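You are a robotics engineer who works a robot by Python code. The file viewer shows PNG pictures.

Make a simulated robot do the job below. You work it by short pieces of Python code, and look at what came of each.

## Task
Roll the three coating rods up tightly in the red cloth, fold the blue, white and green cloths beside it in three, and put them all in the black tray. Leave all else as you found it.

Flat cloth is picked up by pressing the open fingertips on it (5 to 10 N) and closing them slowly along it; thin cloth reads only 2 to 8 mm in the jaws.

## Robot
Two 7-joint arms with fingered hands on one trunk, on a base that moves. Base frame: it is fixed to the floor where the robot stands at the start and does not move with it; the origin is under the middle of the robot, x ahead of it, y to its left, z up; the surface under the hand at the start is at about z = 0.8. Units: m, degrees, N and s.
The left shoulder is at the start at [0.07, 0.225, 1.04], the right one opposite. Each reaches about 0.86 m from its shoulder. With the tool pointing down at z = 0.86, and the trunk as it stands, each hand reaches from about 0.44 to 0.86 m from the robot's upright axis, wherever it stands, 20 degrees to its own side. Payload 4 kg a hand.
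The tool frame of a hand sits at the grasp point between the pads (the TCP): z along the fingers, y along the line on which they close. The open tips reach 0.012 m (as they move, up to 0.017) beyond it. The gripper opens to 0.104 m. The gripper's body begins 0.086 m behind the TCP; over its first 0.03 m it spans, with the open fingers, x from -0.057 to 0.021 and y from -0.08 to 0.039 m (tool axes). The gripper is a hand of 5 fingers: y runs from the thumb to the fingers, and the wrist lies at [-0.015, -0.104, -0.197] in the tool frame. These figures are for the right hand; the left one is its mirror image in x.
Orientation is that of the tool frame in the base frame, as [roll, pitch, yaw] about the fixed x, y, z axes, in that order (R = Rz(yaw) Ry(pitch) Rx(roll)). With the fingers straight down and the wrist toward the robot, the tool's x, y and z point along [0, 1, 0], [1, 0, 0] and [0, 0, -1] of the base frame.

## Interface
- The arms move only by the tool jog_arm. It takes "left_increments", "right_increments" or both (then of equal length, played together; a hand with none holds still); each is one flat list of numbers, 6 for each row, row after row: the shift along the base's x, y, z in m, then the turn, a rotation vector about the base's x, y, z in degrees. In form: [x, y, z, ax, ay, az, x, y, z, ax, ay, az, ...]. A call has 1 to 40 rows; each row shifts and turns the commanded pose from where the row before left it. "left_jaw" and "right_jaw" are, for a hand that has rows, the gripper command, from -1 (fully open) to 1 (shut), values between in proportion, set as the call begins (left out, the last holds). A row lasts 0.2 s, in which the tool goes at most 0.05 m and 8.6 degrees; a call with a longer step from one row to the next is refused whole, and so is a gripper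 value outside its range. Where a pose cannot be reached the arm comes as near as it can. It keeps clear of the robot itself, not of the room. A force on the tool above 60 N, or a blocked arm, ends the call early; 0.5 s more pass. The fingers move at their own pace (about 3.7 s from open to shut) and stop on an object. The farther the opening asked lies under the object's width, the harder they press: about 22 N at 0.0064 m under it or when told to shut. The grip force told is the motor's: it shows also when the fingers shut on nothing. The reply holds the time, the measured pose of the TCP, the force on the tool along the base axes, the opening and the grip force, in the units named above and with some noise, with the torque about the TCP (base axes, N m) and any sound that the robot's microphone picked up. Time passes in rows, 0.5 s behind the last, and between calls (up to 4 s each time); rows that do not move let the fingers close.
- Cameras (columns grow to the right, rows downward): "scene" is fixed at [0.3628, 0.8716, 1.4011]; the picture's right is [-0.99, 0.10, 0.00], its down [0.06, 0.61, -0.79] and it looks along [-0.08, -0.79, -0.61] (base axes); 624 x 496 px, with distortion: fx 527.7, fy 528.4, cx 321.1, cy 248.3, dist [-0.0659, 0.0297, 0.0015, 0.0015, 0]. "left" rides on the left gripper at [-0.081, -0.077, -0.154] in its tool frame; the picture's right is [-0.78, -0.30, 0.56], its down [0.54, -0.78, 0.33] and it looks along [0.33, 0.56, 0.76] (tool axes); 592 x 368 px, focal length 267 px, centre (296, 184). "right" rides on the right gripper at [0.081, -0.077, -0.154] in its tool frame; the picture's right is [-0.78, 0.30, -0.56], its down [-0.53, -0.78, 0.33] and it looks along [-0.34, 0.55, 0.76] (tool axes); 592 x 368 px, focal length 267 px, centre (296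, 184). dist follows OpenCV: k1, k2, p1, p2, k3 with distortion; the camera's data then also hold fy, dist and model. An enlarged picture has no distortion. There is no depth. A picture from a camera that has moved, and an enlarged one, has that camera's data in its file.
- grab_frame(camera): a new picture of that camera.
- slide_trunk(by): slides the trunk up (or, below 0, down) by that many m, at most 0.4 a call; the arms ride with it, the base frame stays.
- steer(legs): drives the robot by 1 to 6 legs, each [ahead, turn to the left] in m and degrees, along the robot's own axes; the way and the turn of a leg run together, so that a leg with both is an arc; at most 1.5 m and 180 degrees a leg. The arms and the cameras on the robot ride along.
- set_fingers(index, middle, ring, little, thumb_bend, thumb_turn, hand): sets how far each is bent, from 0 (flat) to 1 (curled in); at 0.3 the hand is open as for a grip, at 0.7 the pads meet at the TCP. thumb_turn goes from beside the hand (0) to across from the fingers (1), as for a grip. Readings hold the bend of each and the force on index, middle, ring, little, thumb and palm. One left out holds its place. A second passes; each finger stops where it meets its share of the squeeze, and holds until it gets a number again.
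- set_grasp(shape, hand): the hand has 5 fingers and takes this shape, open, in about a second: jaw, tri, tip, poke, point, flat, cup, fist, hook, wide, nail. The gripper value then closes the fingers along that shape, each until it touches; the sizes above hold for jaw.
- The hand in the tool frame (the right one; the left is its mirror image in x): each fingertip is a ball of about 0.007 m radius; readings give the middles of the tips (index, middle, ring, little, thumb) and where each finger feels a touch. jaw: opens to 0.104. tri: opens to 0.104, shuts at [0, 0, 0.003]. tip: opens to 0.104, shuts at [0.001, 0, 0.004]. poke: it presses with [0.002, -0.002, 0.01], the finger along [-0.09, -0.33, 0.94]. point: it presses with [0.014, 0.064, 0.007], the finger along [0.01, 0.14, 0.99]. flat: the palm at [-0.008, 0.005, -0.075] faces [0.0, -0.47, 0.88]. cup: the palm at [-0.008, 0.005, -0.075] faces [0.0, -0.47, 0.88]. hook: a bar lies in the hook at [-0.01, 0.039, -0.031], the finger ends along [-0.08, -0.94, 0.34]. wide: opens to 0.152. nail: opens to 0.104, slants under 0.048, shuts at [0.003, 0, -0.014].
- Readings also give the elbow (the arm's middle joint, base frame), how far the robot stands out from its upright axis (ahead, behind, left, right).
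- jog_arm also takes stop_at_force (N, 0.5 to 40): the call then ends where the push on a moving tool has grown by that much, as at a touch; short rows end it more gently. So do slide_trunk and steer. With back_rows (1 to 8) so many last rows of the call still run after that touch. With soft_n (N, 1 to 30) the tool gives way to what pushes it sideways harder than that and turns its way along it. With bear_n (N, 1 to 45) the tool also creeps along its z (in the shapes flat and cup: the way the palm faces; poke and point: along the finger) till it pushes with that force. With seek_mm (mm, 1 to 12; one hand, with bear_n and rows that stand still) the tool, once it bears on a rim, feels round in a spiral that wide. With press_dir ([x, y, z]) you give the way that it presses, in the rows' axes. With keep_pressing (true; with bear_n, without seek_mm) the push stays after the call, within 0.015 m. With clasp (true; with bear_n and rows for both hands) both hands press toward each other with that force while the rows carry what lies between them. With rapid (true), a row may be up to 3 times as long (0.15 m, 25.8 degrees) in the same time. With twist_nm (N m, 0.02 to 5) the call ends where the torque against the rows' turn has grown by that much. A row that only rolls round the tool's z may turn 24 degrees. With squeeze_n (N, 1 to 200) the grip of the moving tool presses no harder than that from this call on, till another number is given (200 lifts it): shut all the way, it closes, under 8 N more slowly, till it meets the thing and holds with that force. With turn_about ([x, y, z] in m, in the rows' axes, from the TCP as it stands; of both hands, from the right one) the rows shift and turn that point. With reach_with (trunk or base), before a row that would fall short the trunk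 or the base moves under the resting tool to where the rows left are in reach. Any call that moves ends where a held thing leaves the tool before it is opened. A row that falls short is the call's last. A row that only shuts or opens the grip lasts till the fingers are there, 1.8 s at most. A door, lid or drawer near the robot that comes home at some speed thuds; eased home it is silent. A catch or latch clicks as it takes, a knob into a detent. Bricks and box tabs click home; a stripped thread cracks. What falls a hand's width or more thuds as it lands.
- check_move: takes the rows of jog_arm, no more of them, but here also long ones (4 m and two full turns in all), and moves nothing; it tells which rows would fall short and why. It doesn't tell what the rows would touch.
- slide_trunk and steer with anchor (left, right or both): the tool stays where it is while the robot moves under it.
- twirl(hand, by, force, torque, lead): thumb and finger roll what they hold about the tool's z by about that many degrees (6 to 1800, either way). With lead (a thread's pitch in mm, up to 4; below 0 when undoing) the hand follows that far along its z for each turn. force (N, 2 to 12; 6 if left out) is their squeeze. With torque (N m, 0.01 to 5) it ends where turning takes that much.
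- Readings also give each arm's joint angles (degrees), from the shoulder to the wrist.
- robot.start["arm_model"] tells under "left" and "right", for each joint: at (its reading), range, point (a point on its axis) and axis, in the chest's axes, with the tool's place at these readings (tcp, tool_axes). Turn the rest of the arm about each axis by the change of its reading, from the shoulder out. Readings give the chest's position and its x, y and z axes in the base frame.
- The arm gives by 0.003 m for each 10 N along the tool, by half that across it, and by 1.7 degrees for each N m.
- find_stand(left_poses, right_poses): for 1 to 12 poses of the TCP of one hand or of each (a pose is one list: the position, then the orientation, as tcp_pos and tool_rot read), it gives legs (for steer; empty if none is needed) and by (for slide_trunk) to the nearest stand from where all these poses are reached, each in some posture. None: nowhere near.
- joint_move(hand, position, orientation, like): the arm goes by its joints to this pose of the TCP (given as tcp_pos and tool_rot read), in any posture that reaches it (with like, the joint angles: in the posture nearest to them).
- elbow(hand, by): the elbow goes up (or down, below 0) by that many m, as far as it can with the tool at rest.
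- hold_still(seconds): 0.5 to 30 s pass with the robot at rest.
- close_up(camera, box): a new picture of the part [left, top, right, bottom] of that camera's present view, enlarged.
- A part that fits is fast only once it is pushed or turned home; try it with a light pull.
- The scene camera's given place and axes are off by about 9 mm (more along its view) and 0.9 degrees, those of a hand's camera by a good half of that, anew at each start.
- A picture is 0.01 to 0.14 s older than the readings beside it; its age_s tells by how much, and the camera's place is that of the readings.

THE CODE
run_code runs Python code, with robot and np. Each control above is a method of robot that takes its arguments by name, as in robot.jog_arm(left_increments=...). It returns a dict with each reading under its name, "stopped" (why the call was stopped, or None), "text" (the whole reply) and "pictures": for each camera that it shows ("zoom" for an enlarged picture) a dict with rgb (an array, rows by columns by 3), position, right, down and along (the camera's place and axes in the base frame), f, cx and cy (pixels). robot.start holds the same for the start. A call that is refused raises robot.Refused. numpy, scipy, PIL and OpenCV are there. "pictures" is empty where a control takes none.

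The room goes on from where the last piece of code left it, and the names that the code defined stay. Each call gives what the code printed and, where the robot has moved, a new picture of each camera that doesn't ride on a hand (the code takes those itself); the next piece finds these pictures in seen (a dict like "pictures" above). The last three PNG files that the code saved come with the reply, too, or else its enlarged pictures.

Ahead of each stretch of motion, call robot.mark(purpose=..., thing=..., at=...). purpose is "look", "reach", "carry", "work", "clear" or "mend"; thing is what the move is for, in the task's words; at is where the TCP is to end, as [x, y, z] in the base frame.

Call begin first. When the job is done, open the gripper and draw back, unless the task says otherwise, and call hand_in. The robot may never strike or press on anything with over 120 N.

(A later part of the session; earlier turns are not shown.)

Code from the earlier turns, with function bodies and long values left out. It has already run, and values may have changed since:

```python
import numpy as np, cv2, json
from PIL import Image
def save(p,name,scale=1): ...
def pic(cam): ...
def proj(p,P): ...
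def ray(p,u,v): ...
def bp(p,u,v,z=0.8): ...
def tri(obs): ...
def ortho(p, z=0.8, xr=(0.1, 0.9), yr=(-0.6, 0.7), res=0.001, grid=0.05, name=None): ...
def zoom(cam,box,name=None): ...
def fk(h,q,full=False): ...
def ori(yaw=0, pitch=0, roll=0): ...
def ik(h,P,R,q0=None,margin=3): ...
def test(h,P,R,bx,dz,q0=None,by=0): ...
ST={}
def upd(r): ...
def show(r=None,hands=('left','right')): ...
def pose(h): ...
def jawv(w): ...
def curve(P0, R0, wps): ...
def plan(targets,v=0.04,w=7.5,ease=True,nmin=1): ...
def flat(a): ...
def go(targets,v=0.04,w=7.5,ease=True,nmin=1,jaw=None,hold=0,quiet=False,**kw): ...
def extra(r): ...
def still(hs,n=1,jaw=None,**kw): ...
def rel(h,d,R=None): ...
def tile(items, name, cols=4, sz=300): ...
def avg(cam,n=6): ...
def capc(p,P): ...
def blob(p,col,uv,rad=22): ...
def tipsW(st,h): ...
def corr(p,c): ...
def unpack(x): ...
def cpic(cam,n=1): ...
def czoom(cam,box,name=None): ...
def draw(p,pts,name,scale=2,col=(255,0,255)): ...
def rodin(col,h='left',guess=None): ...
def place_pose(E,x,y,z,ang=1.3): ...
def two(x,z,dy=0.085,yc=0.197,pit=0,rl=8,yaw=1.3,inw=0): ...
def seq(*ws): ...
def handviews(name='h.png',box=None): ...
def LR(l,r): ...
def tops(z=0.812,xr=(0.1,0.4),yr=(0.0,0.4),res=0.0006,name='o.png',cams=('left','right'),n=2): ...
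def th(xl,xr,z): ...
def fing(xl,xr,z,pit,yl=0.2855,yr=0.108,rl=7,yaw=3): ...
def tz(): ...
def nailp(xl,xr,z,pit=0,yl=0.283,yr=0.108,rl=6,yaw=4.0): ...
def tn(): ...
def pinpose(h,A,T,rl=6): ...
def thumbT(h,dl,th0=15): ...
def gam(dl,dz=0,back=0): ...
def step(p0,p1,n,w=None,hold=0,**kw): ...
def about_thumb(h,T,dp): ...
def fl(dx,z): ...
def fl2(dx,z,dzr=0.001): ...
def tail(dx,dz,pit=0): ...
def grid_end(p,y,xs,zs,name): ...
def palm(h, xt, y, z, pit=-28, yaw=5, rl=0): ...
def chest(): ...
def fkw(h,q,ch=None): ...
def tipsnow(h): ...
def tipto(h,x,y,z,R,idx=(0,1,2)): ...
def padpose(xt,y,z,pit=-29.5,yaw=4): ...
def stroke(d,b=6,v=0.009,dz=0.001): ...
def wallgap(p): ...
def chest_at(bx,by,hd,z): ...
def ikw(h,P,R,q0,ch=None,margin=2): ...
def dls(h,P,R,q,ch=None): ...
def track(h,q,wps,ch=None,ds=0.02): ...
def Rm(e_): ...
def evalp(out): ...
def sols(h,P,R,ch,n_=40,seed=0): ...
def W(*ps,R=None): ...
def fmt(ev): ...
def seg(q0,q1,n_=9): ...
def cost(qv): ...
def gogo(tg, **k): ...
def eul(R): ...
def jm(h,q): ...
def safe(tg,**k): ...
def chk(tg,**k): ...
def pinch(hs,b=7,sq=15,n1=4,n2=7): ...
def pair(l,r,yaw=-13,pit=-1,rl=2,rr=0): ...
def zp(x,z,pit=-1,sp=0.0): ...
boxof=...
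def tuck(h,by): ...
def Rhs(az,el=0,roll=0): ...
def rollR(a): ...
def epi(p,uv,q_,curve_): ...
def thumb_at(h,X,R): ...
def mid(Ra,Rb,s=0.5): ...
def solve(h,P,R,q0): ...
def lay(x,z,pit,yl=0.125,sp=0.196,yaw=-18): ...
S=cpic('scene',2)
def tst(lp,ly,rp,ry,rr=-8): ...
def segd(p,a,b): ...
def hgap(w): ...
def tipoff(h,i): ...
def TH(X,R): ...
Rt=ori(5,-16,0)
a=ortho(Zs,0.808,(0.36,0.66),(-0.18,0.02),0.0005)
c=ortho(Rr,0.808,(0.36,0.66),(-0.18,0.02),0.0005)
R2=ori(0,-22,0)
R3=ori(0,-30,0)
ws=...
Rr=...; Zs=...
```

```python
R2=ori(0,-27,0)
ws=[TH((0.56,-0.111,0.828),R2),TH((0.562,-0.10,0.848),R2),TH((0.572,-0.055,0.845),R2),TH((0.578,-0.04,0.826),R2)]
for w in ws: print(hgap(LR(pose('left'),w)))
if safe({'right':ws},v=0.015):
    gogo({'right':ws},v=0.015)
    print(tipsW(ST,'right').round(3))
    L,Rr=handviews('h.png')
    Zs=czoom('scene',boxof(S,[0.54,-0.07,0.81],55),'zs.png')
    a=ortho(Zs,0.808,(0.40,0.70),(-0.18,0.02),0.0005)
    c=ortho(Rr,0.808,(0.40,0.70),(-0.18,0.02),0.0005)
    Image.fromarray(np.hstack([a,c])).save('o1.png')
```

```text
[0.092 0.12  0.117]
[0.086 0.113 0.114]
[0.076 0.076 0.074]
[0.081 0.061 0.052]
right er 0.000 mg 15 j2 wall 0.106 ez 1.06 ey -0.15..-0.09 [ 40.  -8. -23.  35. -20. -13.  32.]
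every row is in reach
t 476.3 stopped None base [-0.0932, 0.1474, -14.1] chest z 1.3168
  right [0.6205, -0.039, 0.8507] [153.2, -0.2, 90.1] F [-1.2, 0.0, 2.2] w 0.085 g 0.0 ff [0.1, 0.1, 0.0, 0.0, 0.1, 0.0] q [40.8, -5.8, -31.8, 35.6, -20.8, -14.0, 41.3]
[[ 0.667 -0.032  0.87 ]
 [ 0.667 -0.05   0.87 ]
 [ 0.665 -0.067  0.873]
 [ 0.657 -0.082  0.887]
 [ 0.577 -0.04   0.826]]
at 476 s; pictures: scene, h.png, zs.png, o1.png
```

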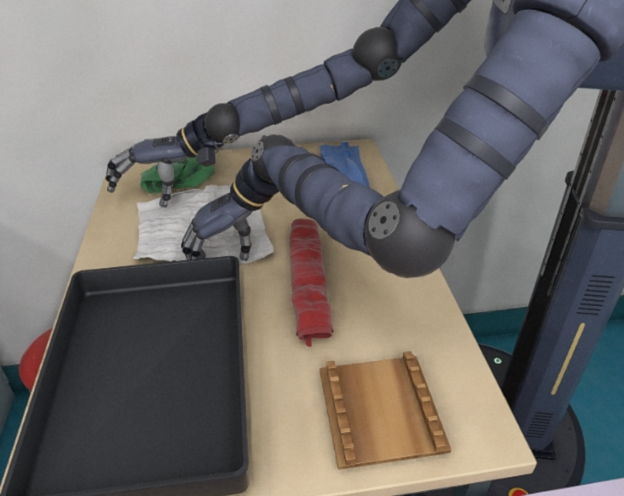

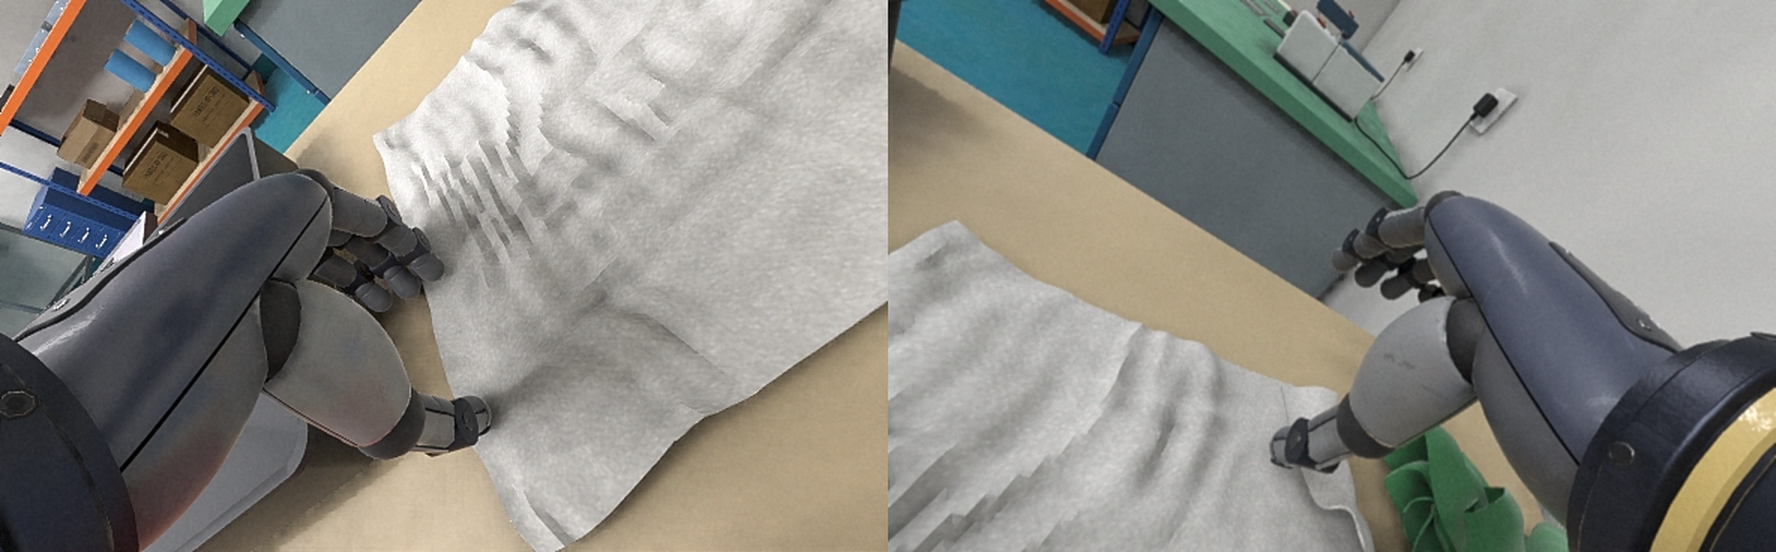

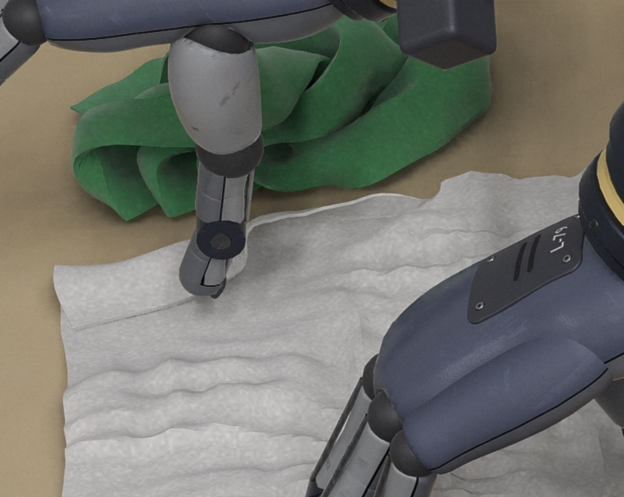

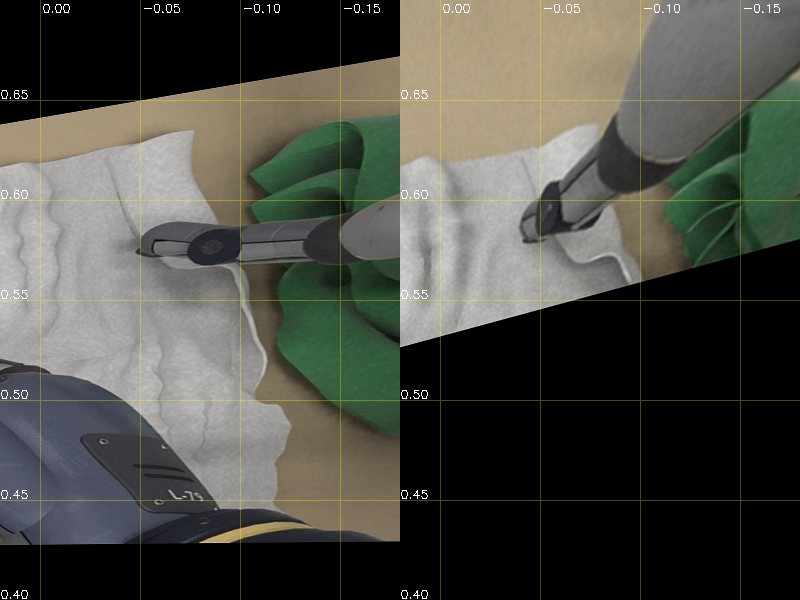

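```python
ws=[TH((0.568,-0.043,0.8135),R2),TH((0.581,-0.078,0.8125),R2),TH((0.592,-0.112,0.8125),R2)]
if safe({'right':ws},v=0.007):
    gogo({'right':ws},v=0.007)
    print(tipsW(ST,'right')[4].round(3))
    L,Rr=handviews('h.png')
    Zs=czoom('scene',boxof(S,[0.54,-0.07,0.81],55),'zs.png')
```

```text
right er 0.000 mg 5 j4 wall 0.129 ez 1.07 ey -0.11..-0.10 [ 53.  -7. -22.   7. -21.   4.  35.]
every row is in reach
t 479.7 stopped None base [-0.0932, 0.1474, -14.1] chest z 1.3169
  right [0.6353, -0.1114, 0.8375] [152.7, 0.4, 89.7] F [0.7, 0.3, 0.5] w 0.085 g 0.1 ff [0.0, 0.1, 0.0, 0.1, 0.0, 0.0] q [52.8, -7.8, -8.6, 7.2, -35.9, 4.9, 36.4]
[ 0.592 -0.112  0.813]
at 480 s; pictures: scene, h.png, zs.png
```

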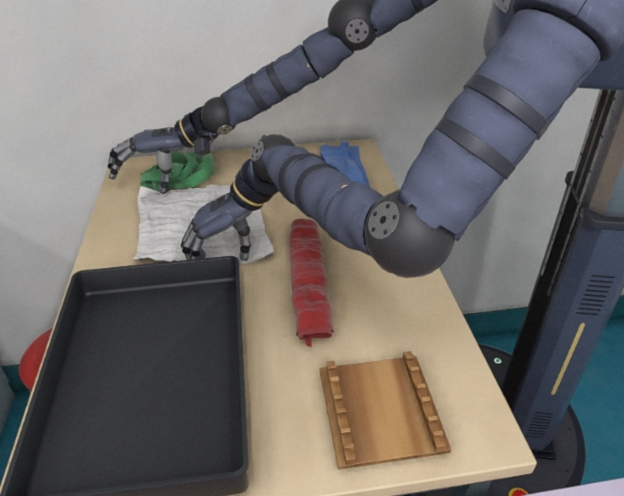

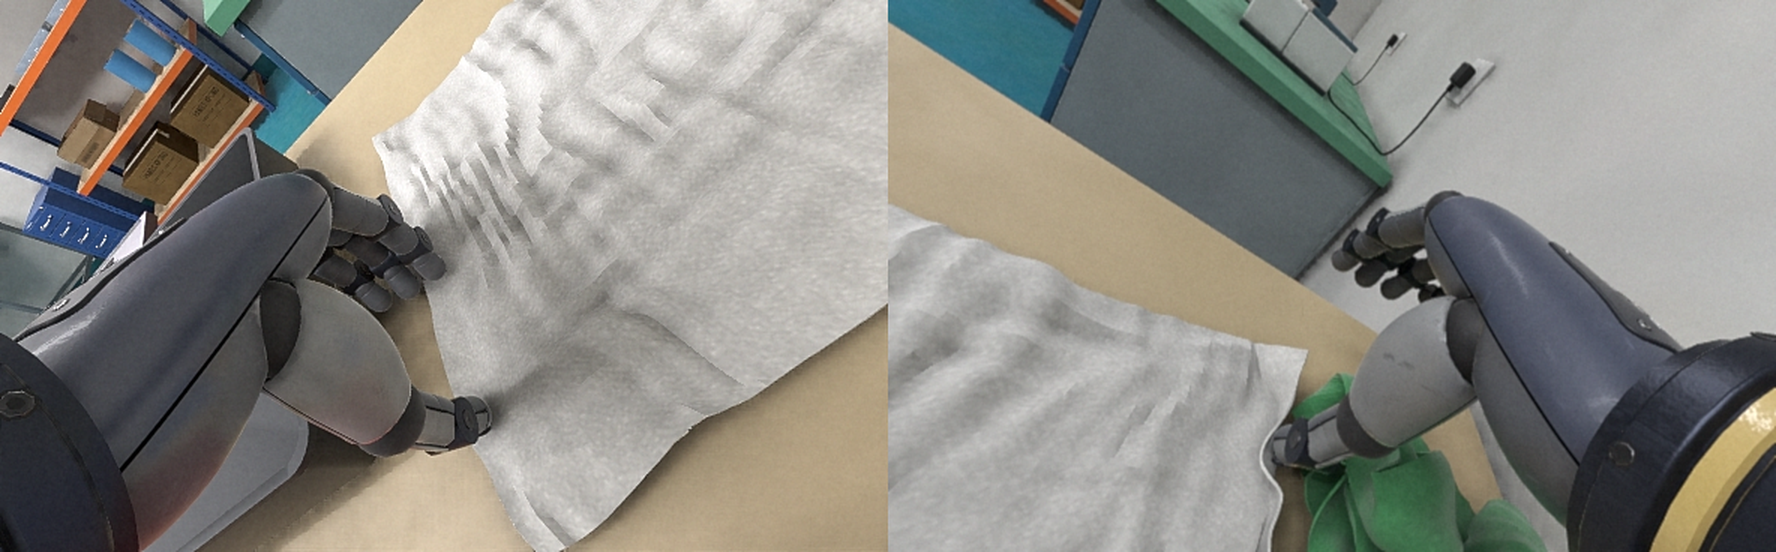

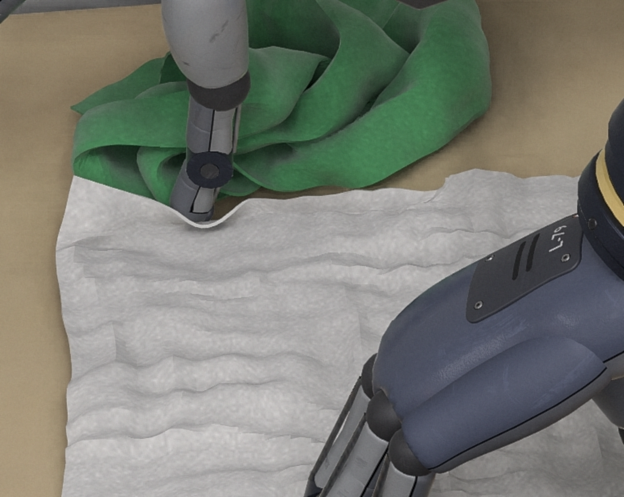

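```python
robot.mark(purpose='reach',thing='white cloth (fold line)',at=[0.545,0.09,0.89])
PL,RL=pose('left')
w0=LR((PL+[0,0,0.02],RL),TH((0.591,-0.115,0.838),R2))
w1=LR((np.array([0.49,0.112,0.875]),ori(-10,-3,0)),(np.array([0.60,-0.11,0.885]),ori(-6,-18,0)))
w2=pair((0.54,0.10,0.895),(0.548,-0.10,0.895),yaw=-13,pit=-6)
print(hgap(w2))
if safe(seq(w0,w1,w2),v=0.02):
    gogo(seq(w0),v=0.012)
    gogo(seq(w1,w2),v=0.02,jaw={'right':jawv(0.06)})
    L,Rr=handviews('h.png')
    S=cpic('scene',2);Z=czoom('scene',boxof(S,[0.50,0.0,0.81],90))
    a=ortho(Z,0.805,(0.30,0.72),(-0.22,0.2),0.0007)
    b=ortho(L,0.805,(0.30,0.72),(-0.22,0.2),0.0007)
    c=ortho(Rr,0.805,(0.30,0.72),(-0.22,0.2),0.0007)
    Image.fromarray(np.hstack([a,b,c])).save('o1.png');print(ST['right_elbow'])
```

```text
[0.032 0.079 0.079]
left er 0.000 mg 44 j6 wall 0.404 ez 1.06 ey 0.41..0.43 [ 42.  24. -60.  83.  13. -61.  58.]
right er 1.330 mg 0 j2 wall -0.042 ez 1.01 ey -0.30..0.03 [  29.  -12.   -5.   73. -164.   57.  172.]
every row is in reach
at 480 s; pictures: scene
```

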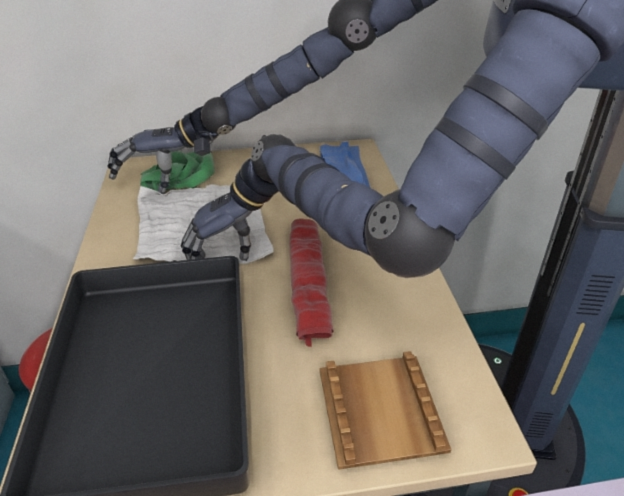

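```python
gogo(seq(w0,LR((np.array([0.47,0.118,0.86]),ori(-8,-2,0)),(np.array([0.622,-0.113,0.878]),ori(-2,-24,0)))),v=0.014)
print(ST['right_elbow'])
w1=LR((np.array([0.50,0.11,0.88]),ori(-10,-3,0)),(np.array([0.59,-0.108,0.89]),ori(-7,-15,0)))
if safe(seq(w1,w2),v=0.02):
    gogo(seq(w1,w2),v=0.02,jaw={'right':jawv(0.06)})
    L,Rr=handviews('h.png')
    S=cpic('scene',2);Z=czoom('scene',boxof(S,[0.50,0.0,0.81],90))
    a=ortho(Z,0.805,(0.30,0.72),(-0.22,0.2),0.0007)
    b=ortho(L,0.805,(0.30,0.72),(-0.22,0.2),0.0007)
    c=ortho(Rr,0.805,(0.30,0.72),(-0.22,0.2),0.0007)
    Image.fromarray(np.hstack([a,b,c])).save('o1.png');print(ST['right_elbow'])
```

```text
t 481.4 stopped None base [-0.0932, 0.1474, -14.1] chest z 1.3168
  left [0.4697, 0.1202, 0.8547] [177.8, -0.4, 82.0] F [0.6, -0.6, -1.0] w 0.0585 g 0.1 ff [0.0, 0.1, 0.0, 0.1, 0.0, 0.0] q [34.5, 26.0, -62.1, 92.1, 6.3, -70.6, 66.8]
  right [0.622, -0.1127, 0.8761] [156.3, -0.1, 88.0] F [-0.4, 0.3, -0.6] w 0.085 g 0.0 ff [0.0, 0.1, 0.2, 0.0, 0.0, 0.1] q [53.3, 11.1, -71.7, 43.4, 0.6, -20.7, 65.4]
[0.166, -0.195, 1.126]
left er 0.000 mg 45 j6 wall 0.402 ez 1.08 ey 0.41..0.43 [ 42.  24. -60.  84.  13. -62.  58.]
right er 0.000 mg 36 j2 wall 0.021 ez 1.13 ey -0.23..-0.21 [ 56.  18. -75.  66.  22. -53.  61.]
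every row is in reach
t 483.0 stopped None base [-0.0932, 0.1474, -14.1] chest z 1.3168
  left [0.5398, 0.1007, 0.8951] [174.2, 2.0, 77.3] F [0.2, 0.3, 0.0] w 0.0585 g 0.0 ff [0.0, 0.1, 0.0, 0.0, 0.0, 0.0] q [41.6, 24.0, -59.1, 83.7, 12.7, -62.2, 57.9]
  right [0.5487, -0.1003, 0.8957] [173.9, -0.1, 76.8] F [0.4, -1.1, -1.3] w 0.0594 g 0.1 ff [0.1, 0.1, 0.0, 0.0, 0.0, 0.1] q [55.3, 18.2, -73.2, 66.4, 21.4, -53.7, 60.0]
[0.156, -0.233, 1.14]
at 483 s; pictures: scene, h.png, o1.png
```

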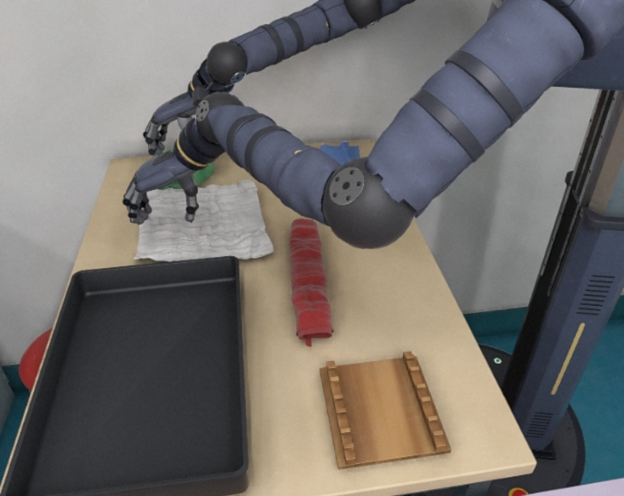

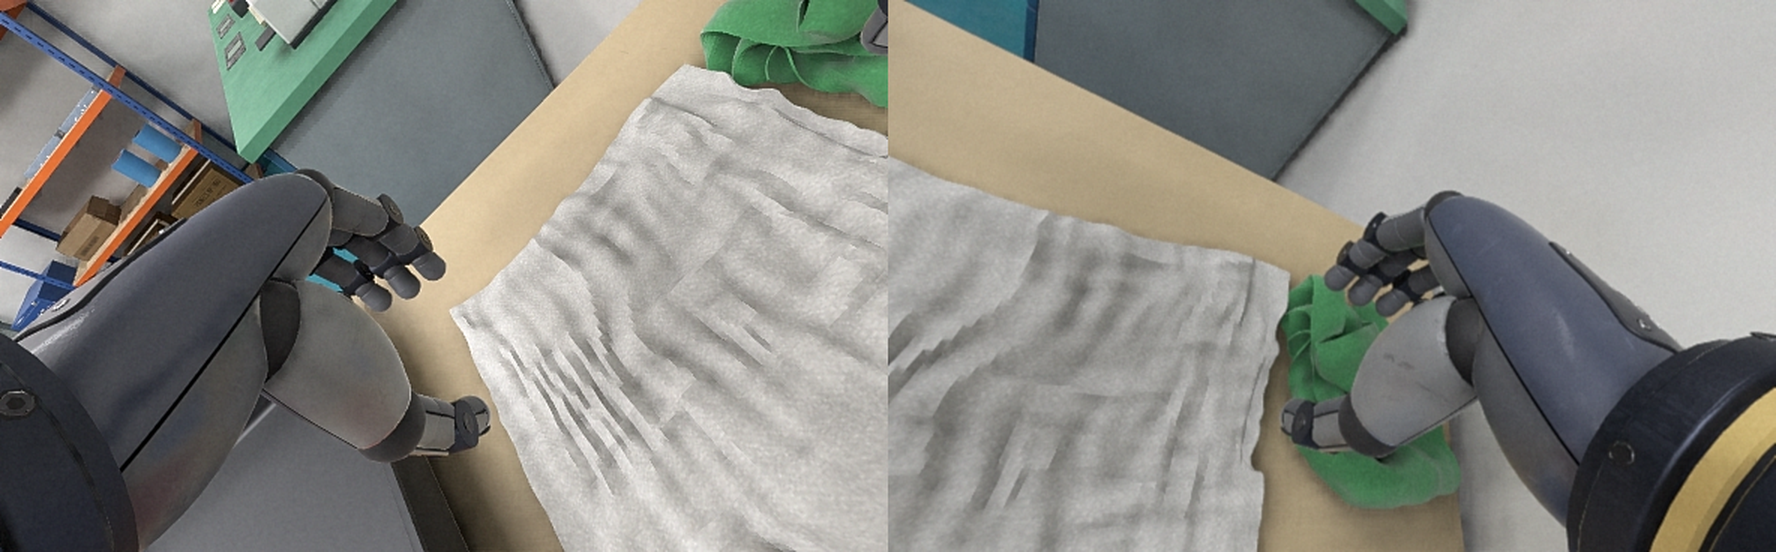

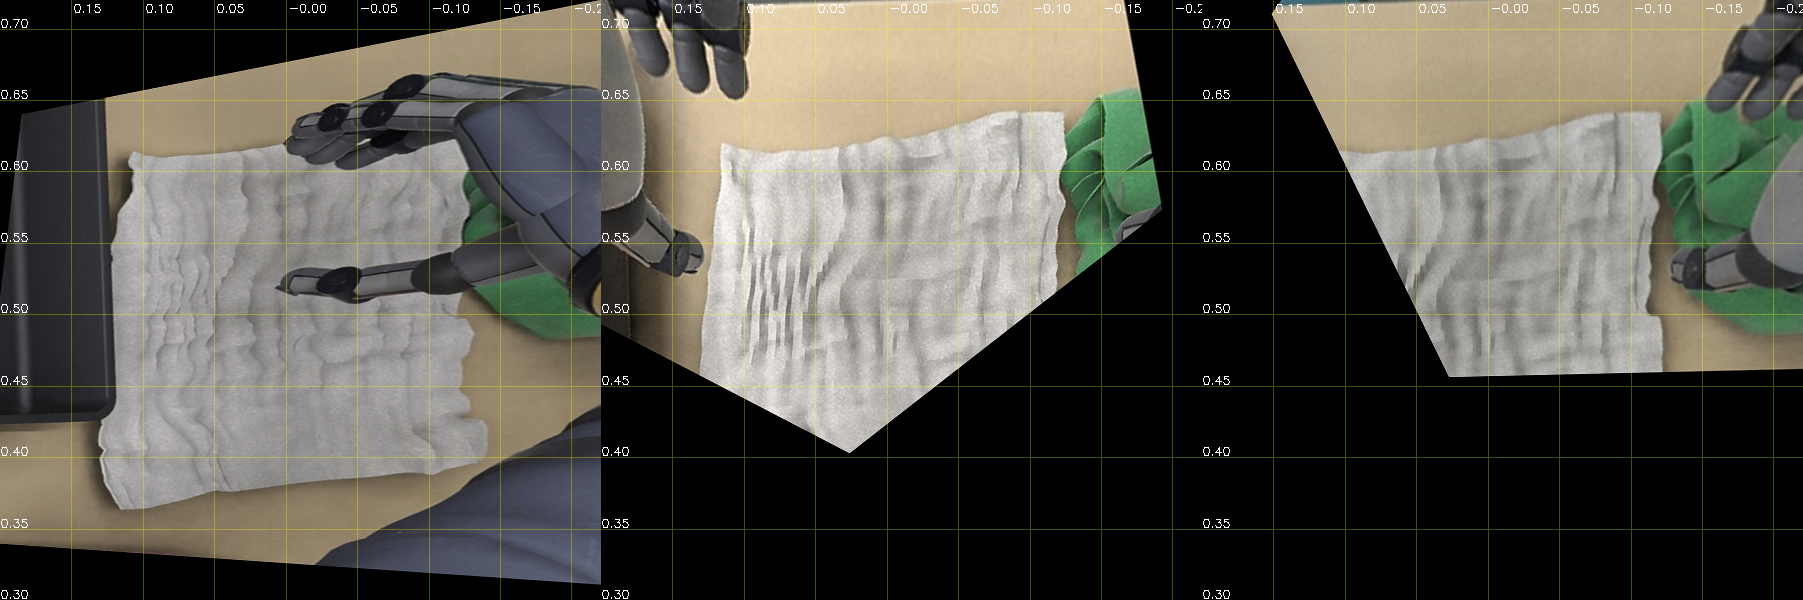

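```python
tuck('right',-0.07)
robot.mark(purpose='reach',thing='white cloth (fold line)',at=[0.531,0.094,0.814])
w1=pair((0.533,0.095,0.84),(0.556,-0.08,0.84),yaw=-9,pit=-2)
w2=pair((0.531,0.094,0.815),(0.557,-0.078,0.8145),yaw=-9,pit=-1)
print(hgap(w2))
if safe(seq(w1,w2),v=0.018):
    gogo(seq(w1,w2),v=0.018)
    for h in ('left','right'): print(tipsW(ST,h).round(3).tolist())
    L,Rr=handviews('h.png')
    Z=czoom('scene',boxof(S,[0.50,0.0,0.81],80),'z.png')
```

```text
right elbow [0.128, -0.18, 1.078] [41.0, 9.3, -42.9, 66.2, 7.0, -58.1, 39.2]
[0.021 0.055 0.054]
left er 0.000 mg 40 j2 wall 0.388 ez 1.07 ey 0.38..0.41 [ 39.  17. -61.  69.  11. -56.  61.]
right er 0.000 mg 24 j2 wall 0.085 ez 1.08 ey -0.17..-0.14 [ 45.   1. -45.  42.  11. -44.  33.]
every row is in reach
t 486.1 stopped None base [-0.0932, 0.1474, -14.1] chest z 1.3171
  left [0.5311, 0.0934, 0.8146] [178.8, 1.9, 80.8] F [0.6, -0.1, 1.9] w 0.0583 g 0.0 ff [0.0, 0.1, 0.0, 0.0, 0.1, 0.1] q [39.1, 17.3, -60.7, 69.0, 10.3, -55.9, 60.7]
  right [0.5568, -0.0786, 0.8145] [178.8, 0.0, 81.2] F [-0.1, -0.9, 2.6] w 0.0594 g 0.0 ff [0.1, 0.0, 0.0, 0.0, 0.2, 0.0] q [44.3, 1.2, -44.7, 42.0, 10.7, -43.8, 32.9]
[[0.567, 0.081, 0.812], [0.569, 0.099, 0.811], [0.572, 0.115, 0.814], [0.577, 0.129, 0.826], [0.493, 0.099, 0.812]]
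[[0.593, -0.079, 0.811], [0.592, -0.095, 0.811], [0.59, -0.112, 0.816], [0.59, -0.126, 0.828], [0.519, -0.073, 0.811]]
at 486 s; pictures: scene, h.png, z.png
```

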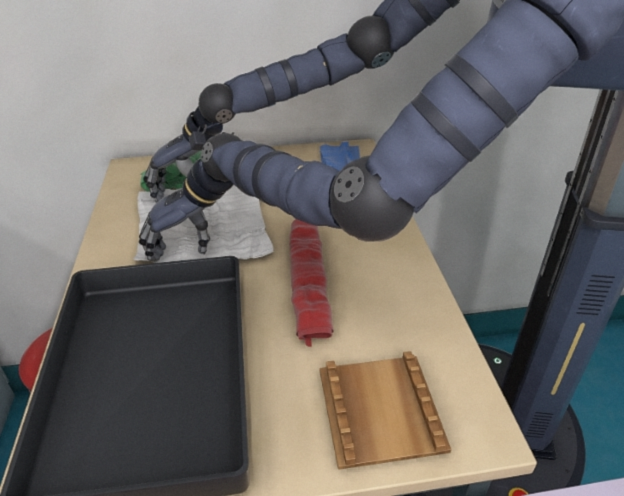

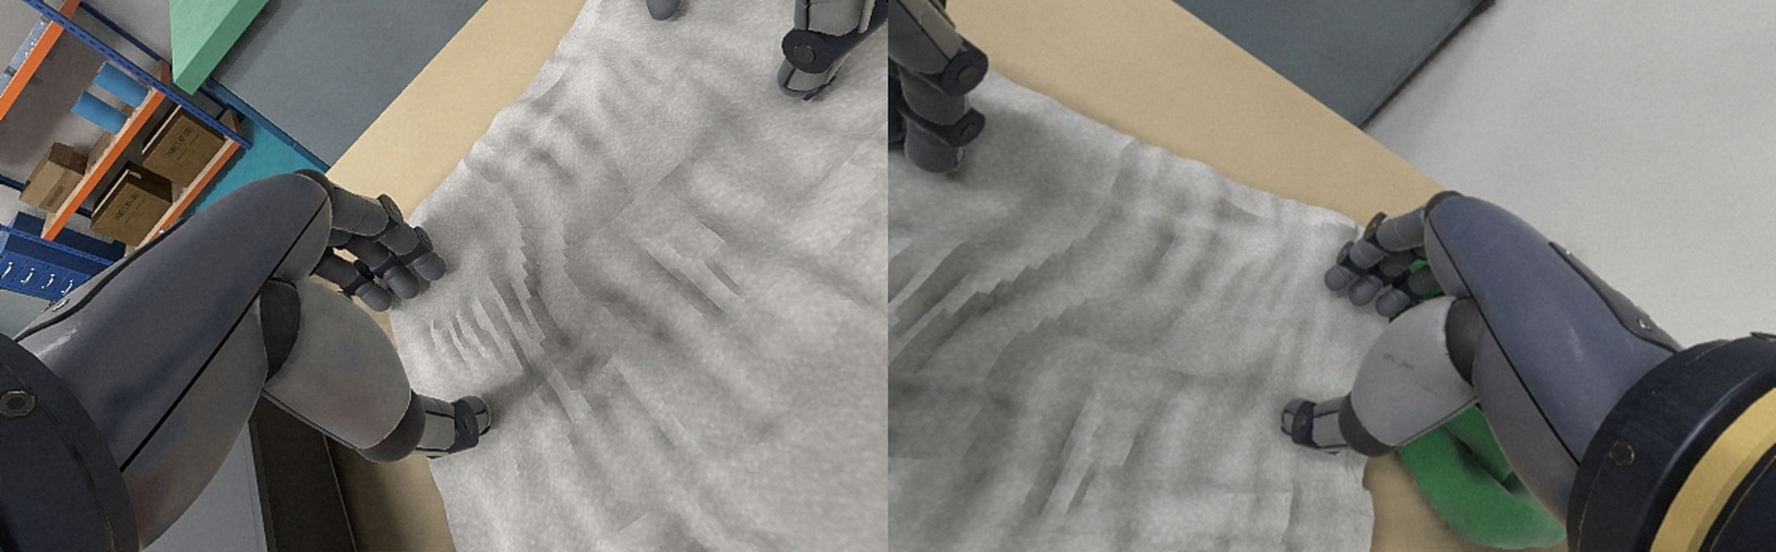

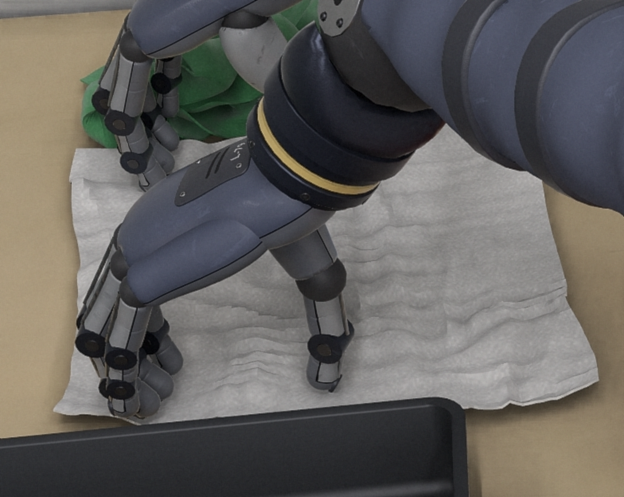

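```python
robot.mark(purpose='work',thing='white cloth (pinch and fold in three)',at=[0.39,0.10,0.824])
still(['left','right'],3,bear_n=7,press_dir=[0,0,-1])
PL,RL=pose('left');PR,RR=pose('right')
print(hgap(pair(PL+[-0.045,0.005,0],PR+[-0.063,-0.005,0],yaw=-14)))
n=11
r=upd(robot.jog_arm(left_increments=[-0.045/n,0.005/n,0,0,0,-5/n]*n+[0]*18,right_increments=[-0.063/n,-0.005/n,0,0,0,-5/n]*n+[0]*18,left_jaw=1,right_jaw=1,bear_n=7,squeeze_n=15,press_dir=[0,0,-1]));show();extra(r)
L,Rr=handviews('h.png')
Z=czoom('scene',boxof(S,[0.48,0.0,0.81],80),'z.png')
```

```text
t 487.2 stopped None base [-0.0931, 0.1474, -14.1] chest z 1.3172
  left [0.5315, 0.0928, 0.8146] [178.9, 2.0, 80.8] F [0.7, 0.3, 7.3] w 0.061 g 0.1 ff [0.1, 0.0, 0.0, 0.0, 0.0, 0.1] q [39.3, 17.1, -60.7, 68.4, 10.6, -55.7, 60.4]
  right [0.5569, -0.078, 0.8135] [178.8, -0.1, 81.2] F [0.5, -0.8, 5.6] w 0.0594 g 0.1 ff [0.1, 0.0, 0.0, 0.0, 0.0, 0.0] q [44.5, 0.9, -44.6, 41.1, 10.9, -43.3, 32.7]
[0.022 0.062 0.061]
t 490.4 stopped None base [-0.0932, 0.1474, -14.1] chest z 1.3171
  left [0.4864, 0.0981, 0.8147] [178.4, 2.2, 75.9] F [1.1, -0.6, 8.0] w 0.0 g 15.4 ff [0.0, 0.1, 0.0, 0.0, 0.1, 0.1] q [34.4, 22.0, -61.5, 79.9, 8.8, -57.2, 60.2]
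  right [0.495, -0.0833, 0.8134] [178.9, -0.3, 76.2] F [0.8, 0.6, 6.7] w 0.0 g 15.1 ff [0.1, 0.0, 0.1, 0.1, 0.0, 0.0] q [32.8, 8.6, -43.3, 64.7, 3.5, -54.8, 42.0]
at 490 s; pictures: scene, h.png, z.png
```

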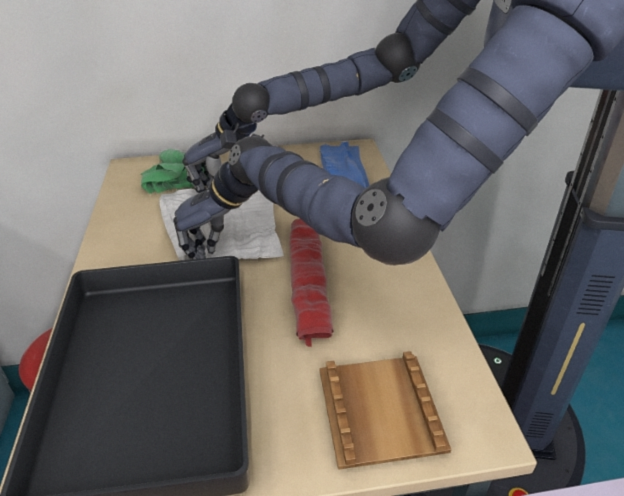

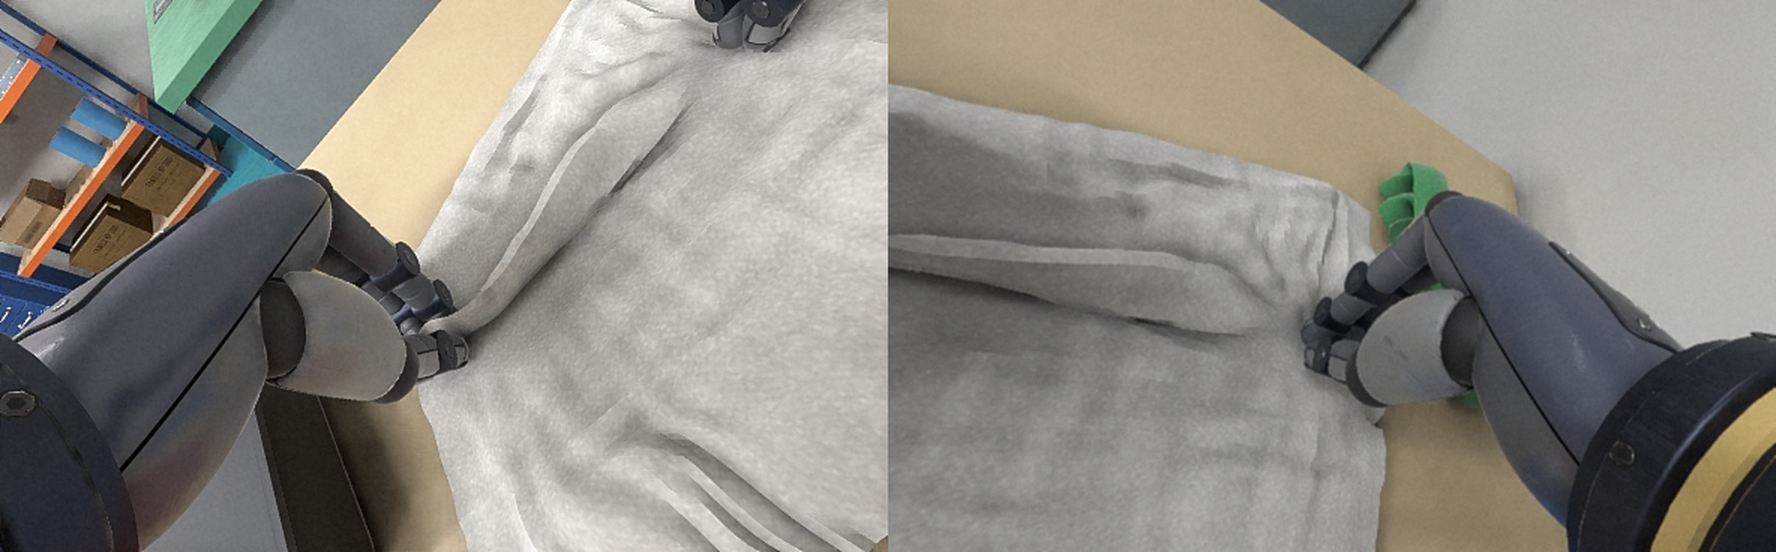

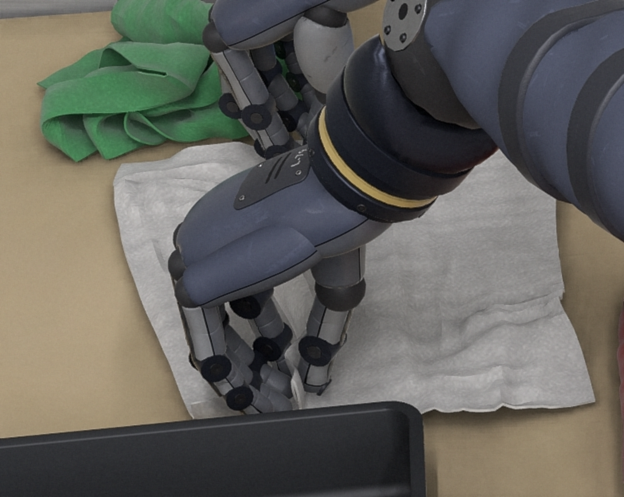

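```python
Zr=czoom('right',[200,130,380,300],'zr.png')
Zl=czoom('left',[400,0,590,120],'zl.png')
a=ortho(Z,0.805,(0.30,0.72),(-0.22,0.2),0.0007)
b=ortho(L,0.805,(0.30,0.72),(-0.22,0.2),0.0007)
c=ortho(Rr,0.805,(0.30,0.72),(-0.22,0.2),0.0007)
Image.fromarray(np.hstack([a,b,c])).save('o1.png')
for h in ('left','right'): print(np.round(ST[h+'_fingertips'],4).tolist())
```

```text
[[-0.0058, 0.0055, 0.0044], [0.0109, 0.0039, 0.0047], [0.0274, 0.0, 0.0008], [0.0428, 0.0005, -0.0135], [0.0006, -0.0077, 0.0038]]
[[0.0068, 0.0014, 0.0043], [-0.0112, 0.0039, 0.0048], [-0.028, -0.0003, 0.0012], [-0.0416, 0.0017, -0.0124], [0.0016, -0.0068, 0.0029]]
at 490 s; pictures: zr.png, zl.png, o1.png
```

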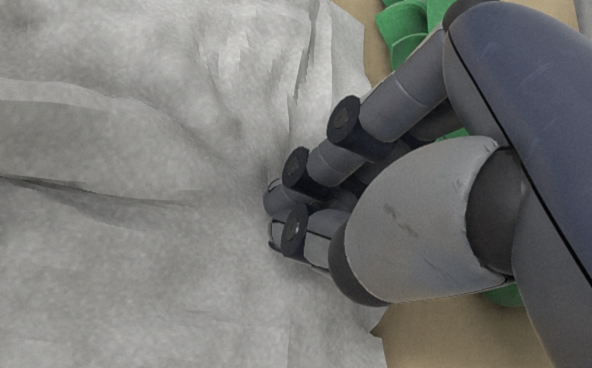

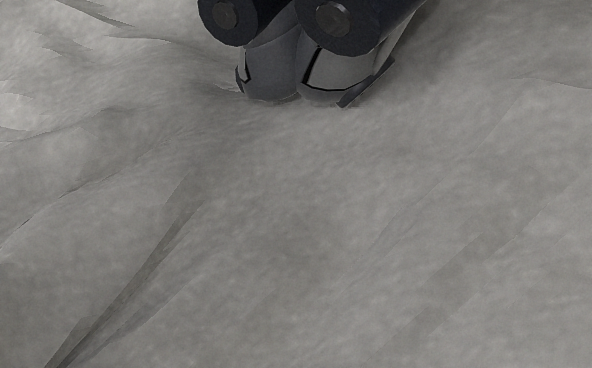

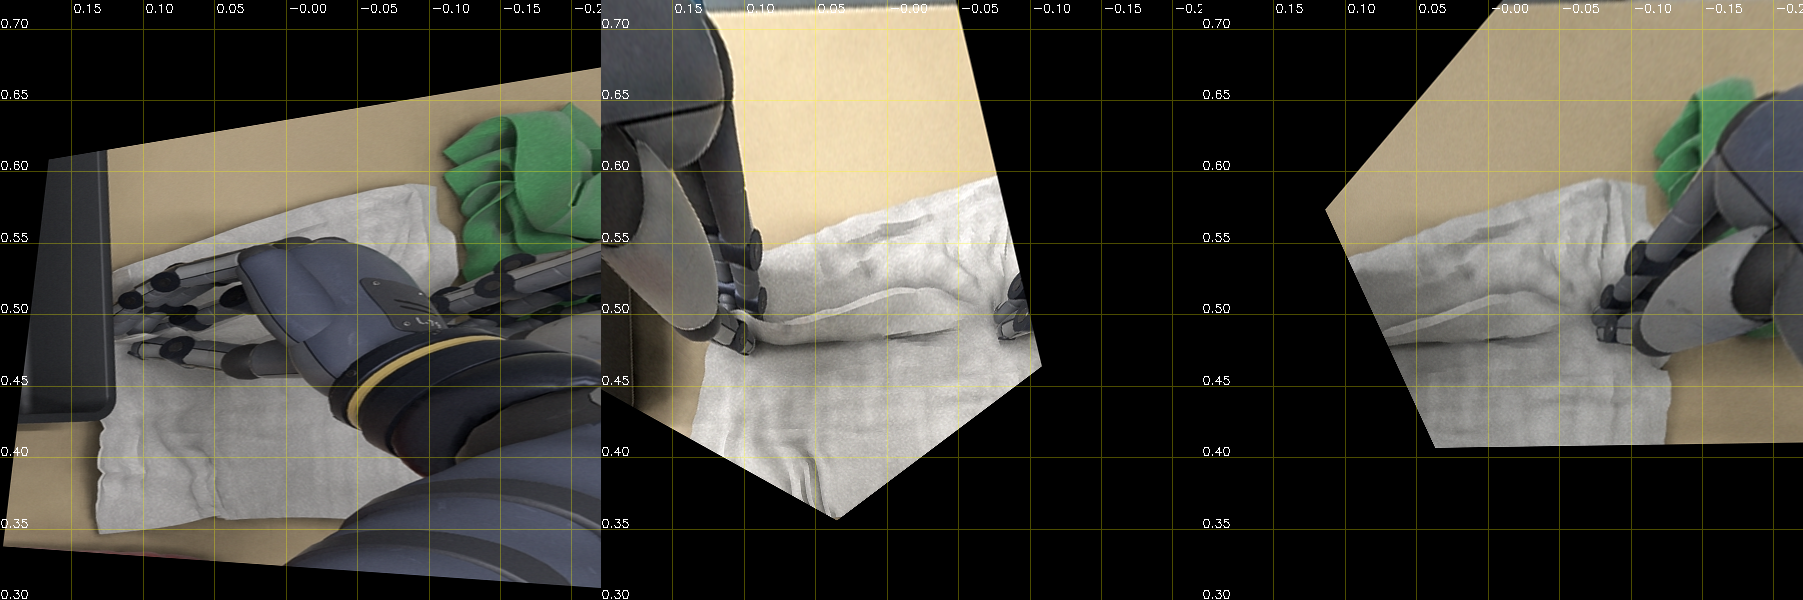

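```python
robot.mark(purpose='mend',thing='white cloth (right pinch missed)',at=[0.513,-0.074,0.814])
PR,RR=pose('right')
gogo({'right':[(PR+[0.002,0,0.016],None)]},v=0.008)
gogo({'right':[(np.array([0.513,-0.074,0.836]),ori(-12,-1,0))]},v=0.003,jaw={'right':jawv(0.062)},hold=3)
L,Rr=handviews('h.png')
print(ST['left_grasp_force'])
```

```text
t 492.1 stopped None base [-0.0932, 0.1474, -14.1] chest z 1.3171
  right [0.4959, -0.084, 0.8246] [179.0, -0.2, 76.2] F [-0.3, 0.3, -0.2] w 0.0 g 15.4 ff [0.0, 0.0, 0.0, 0.1, 0.1, 0.0] q [33.0, 9.0, -43.0, 66.8, 4.0, -56.9, 41.5]
t 494.6 stopped None base [-0.0932, 0.1474, -14.1] chest z 1.3171
  right [0.5133, -0.0744, 0.8359] [178.8, 0.2, 77.7] F [-0.4, 0.0, -0.6] w 0.0598 g 0.2 ff [0.1, 0.0, 0.0, 0.0, 0.0, 0.1] q [35.9, 6.9, -43.3, 63.6, 4.9, -56.6, 39.5]
14.6
at 495 s; pictures: scene, h.png
```

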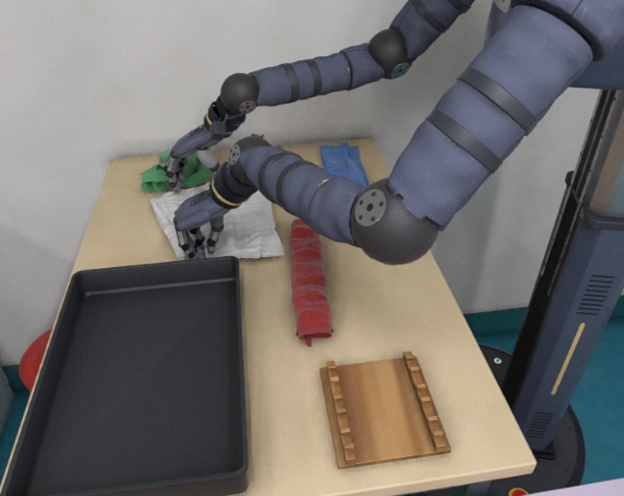

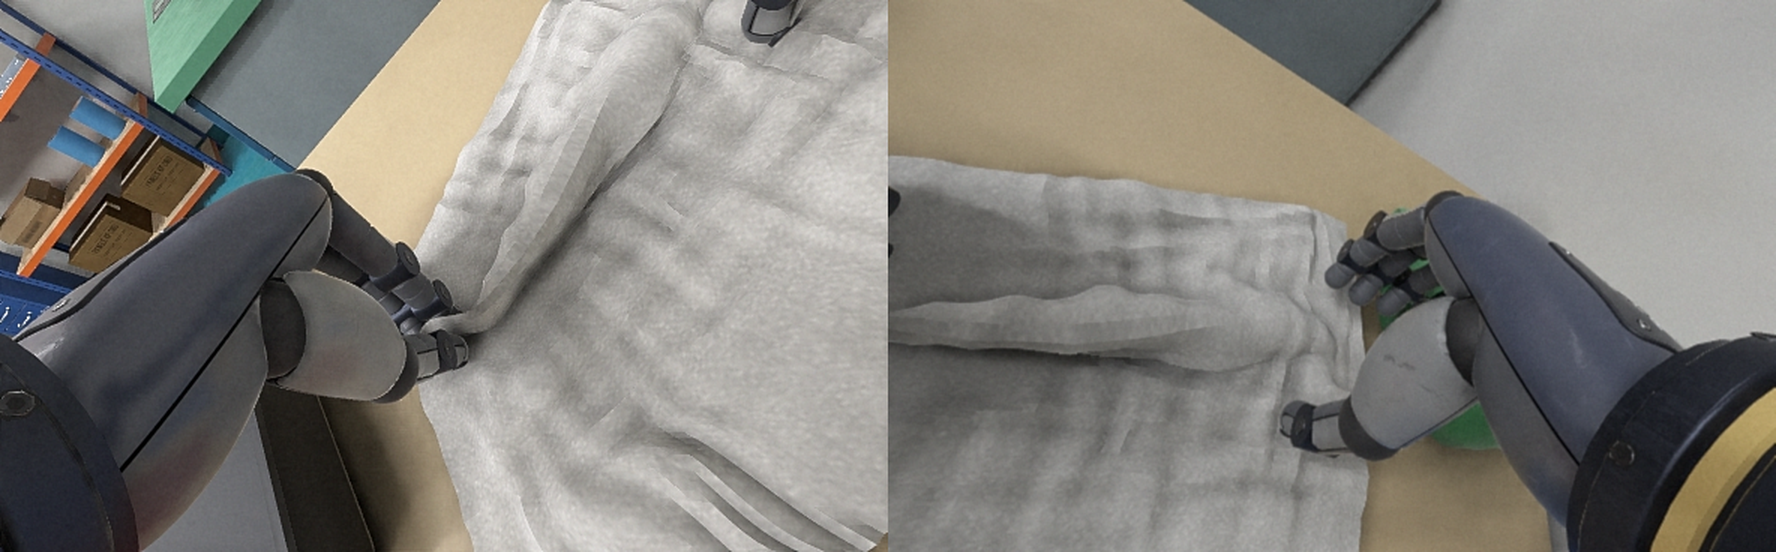

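```python
Z=czoom('scene',boxof(S,[0.48,0.0,0.81],80))
a=ortho(Z,0.805,(0.30,0.72),(-0.22,0.2),0.0007)
b=ortho(L,0.805,(0.30,0.72),(-0.22,0.2),0.0007)
c=ortho(Rr,0.805,(0.30,0.72),(-0.22,0.2),0.0007)
Image.fromarray(np.hstack([a,b,c])).save('o1.png')
```

```text
at 495 s; pictures: o1.png
```

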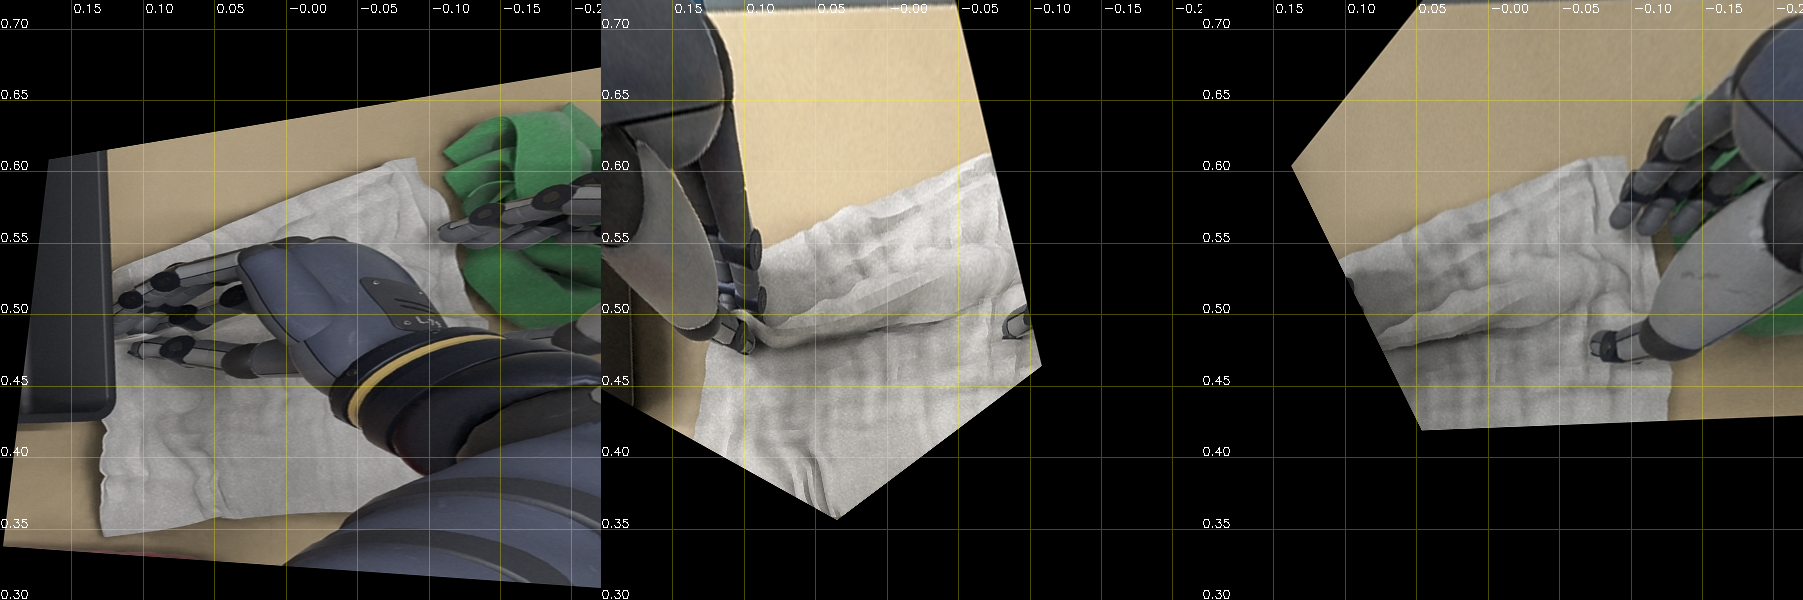

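```python
gogo({'right':[(np.array([0.523,-0.067,0.828]),ori(-7,-1,0)),(np.array([0.524,-0.066,0.8135]),ori(-6,-1,0))]},v=0.008)
still(['right'],3,bear_n=9,press_dir=[0,0,-1])
n=11
r=upd(robot.jog_arm(right_increments=[-0.028/n,-0.003/n,0,0,0,-7/n]*n+[0]*18,right_jaw=1,bear_n=9,squeeze_n=15,press_dir=[0,0,-1]));show();extra(r)
L,Rr=handviews('h.png')
Z=czoom('scene',boxof(S,[0.48,0.0,0.81],80))
a=ortho(Z,0.805,(0.30,0.72),(-0.22,0.2),0.0007)
b=ortho(L,0.805,(0.30,0.72),(-0.22,0.2),0.0007)
c=ortho(Rr,0.805,(0.30,0.72),(-0.22,0.2),0.0007)
Image.fromarray(np.hstack([a,b,c])).save('o1.png')
```

```text
t 495.9 stopped None base [-0.0932, 0.1474, -14.1] chest z 1.3171
  right [0.5237, -0.0656, 0.8133] [179.2, -0.1, 84.3] F [0.9, 0.1, 1.6] w 0.0598 g 0.1 ff [0.1, 0.0, 0.0, 0.0, 0.0, 0.0] q [38.1, 5.2, -44.6, 55.1, 10.3, -48.7, 31.7]
t 497.0 stopped None base [-0.0931, 0.1474, -14.1] chest z 1.3172
  right [0.525, -0.0652, 0.813] [179.2, -0.2, 84.3] F [0.0, 0.4, 9.4] w 0.0628 g 0.1 ff [0.1, 0.0, 0.0, 0.0, 0.1, 0.1] q [38.4, 4.9, -44.5, 54.2, 10.6, -48.2, 31.5]
t 500.1 stopped None base [-0.0932, 0.1474, -14.1] chest z 1.3171
  left [0.4864, 0.0981, 0.8147] [178.4, 2.3, 75.9] F [1.3, -0.9, 7.6] w 0.0 g 15.0 ff [0.0, 0.0, 0.1, 0.0, 0.1, 0.0] q [34.4, 22.0, -61.5, 79.8, 8.8, -57.1, 60.2]
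  right [0.4982, -0.0674, 0.8131] [178.8, -0.5, 77.2] F [1.7, 0.9, 9.2] w 0.0 g 14.4 ff [0.0, 0.1, 0.0, 0.1, 0.0, 0.0] q [32.8, 6.6, -42.9, 63.5, 2.5, -54.4, 41.2]
at 500 s; pictures: scene, h.png, o1.png
```

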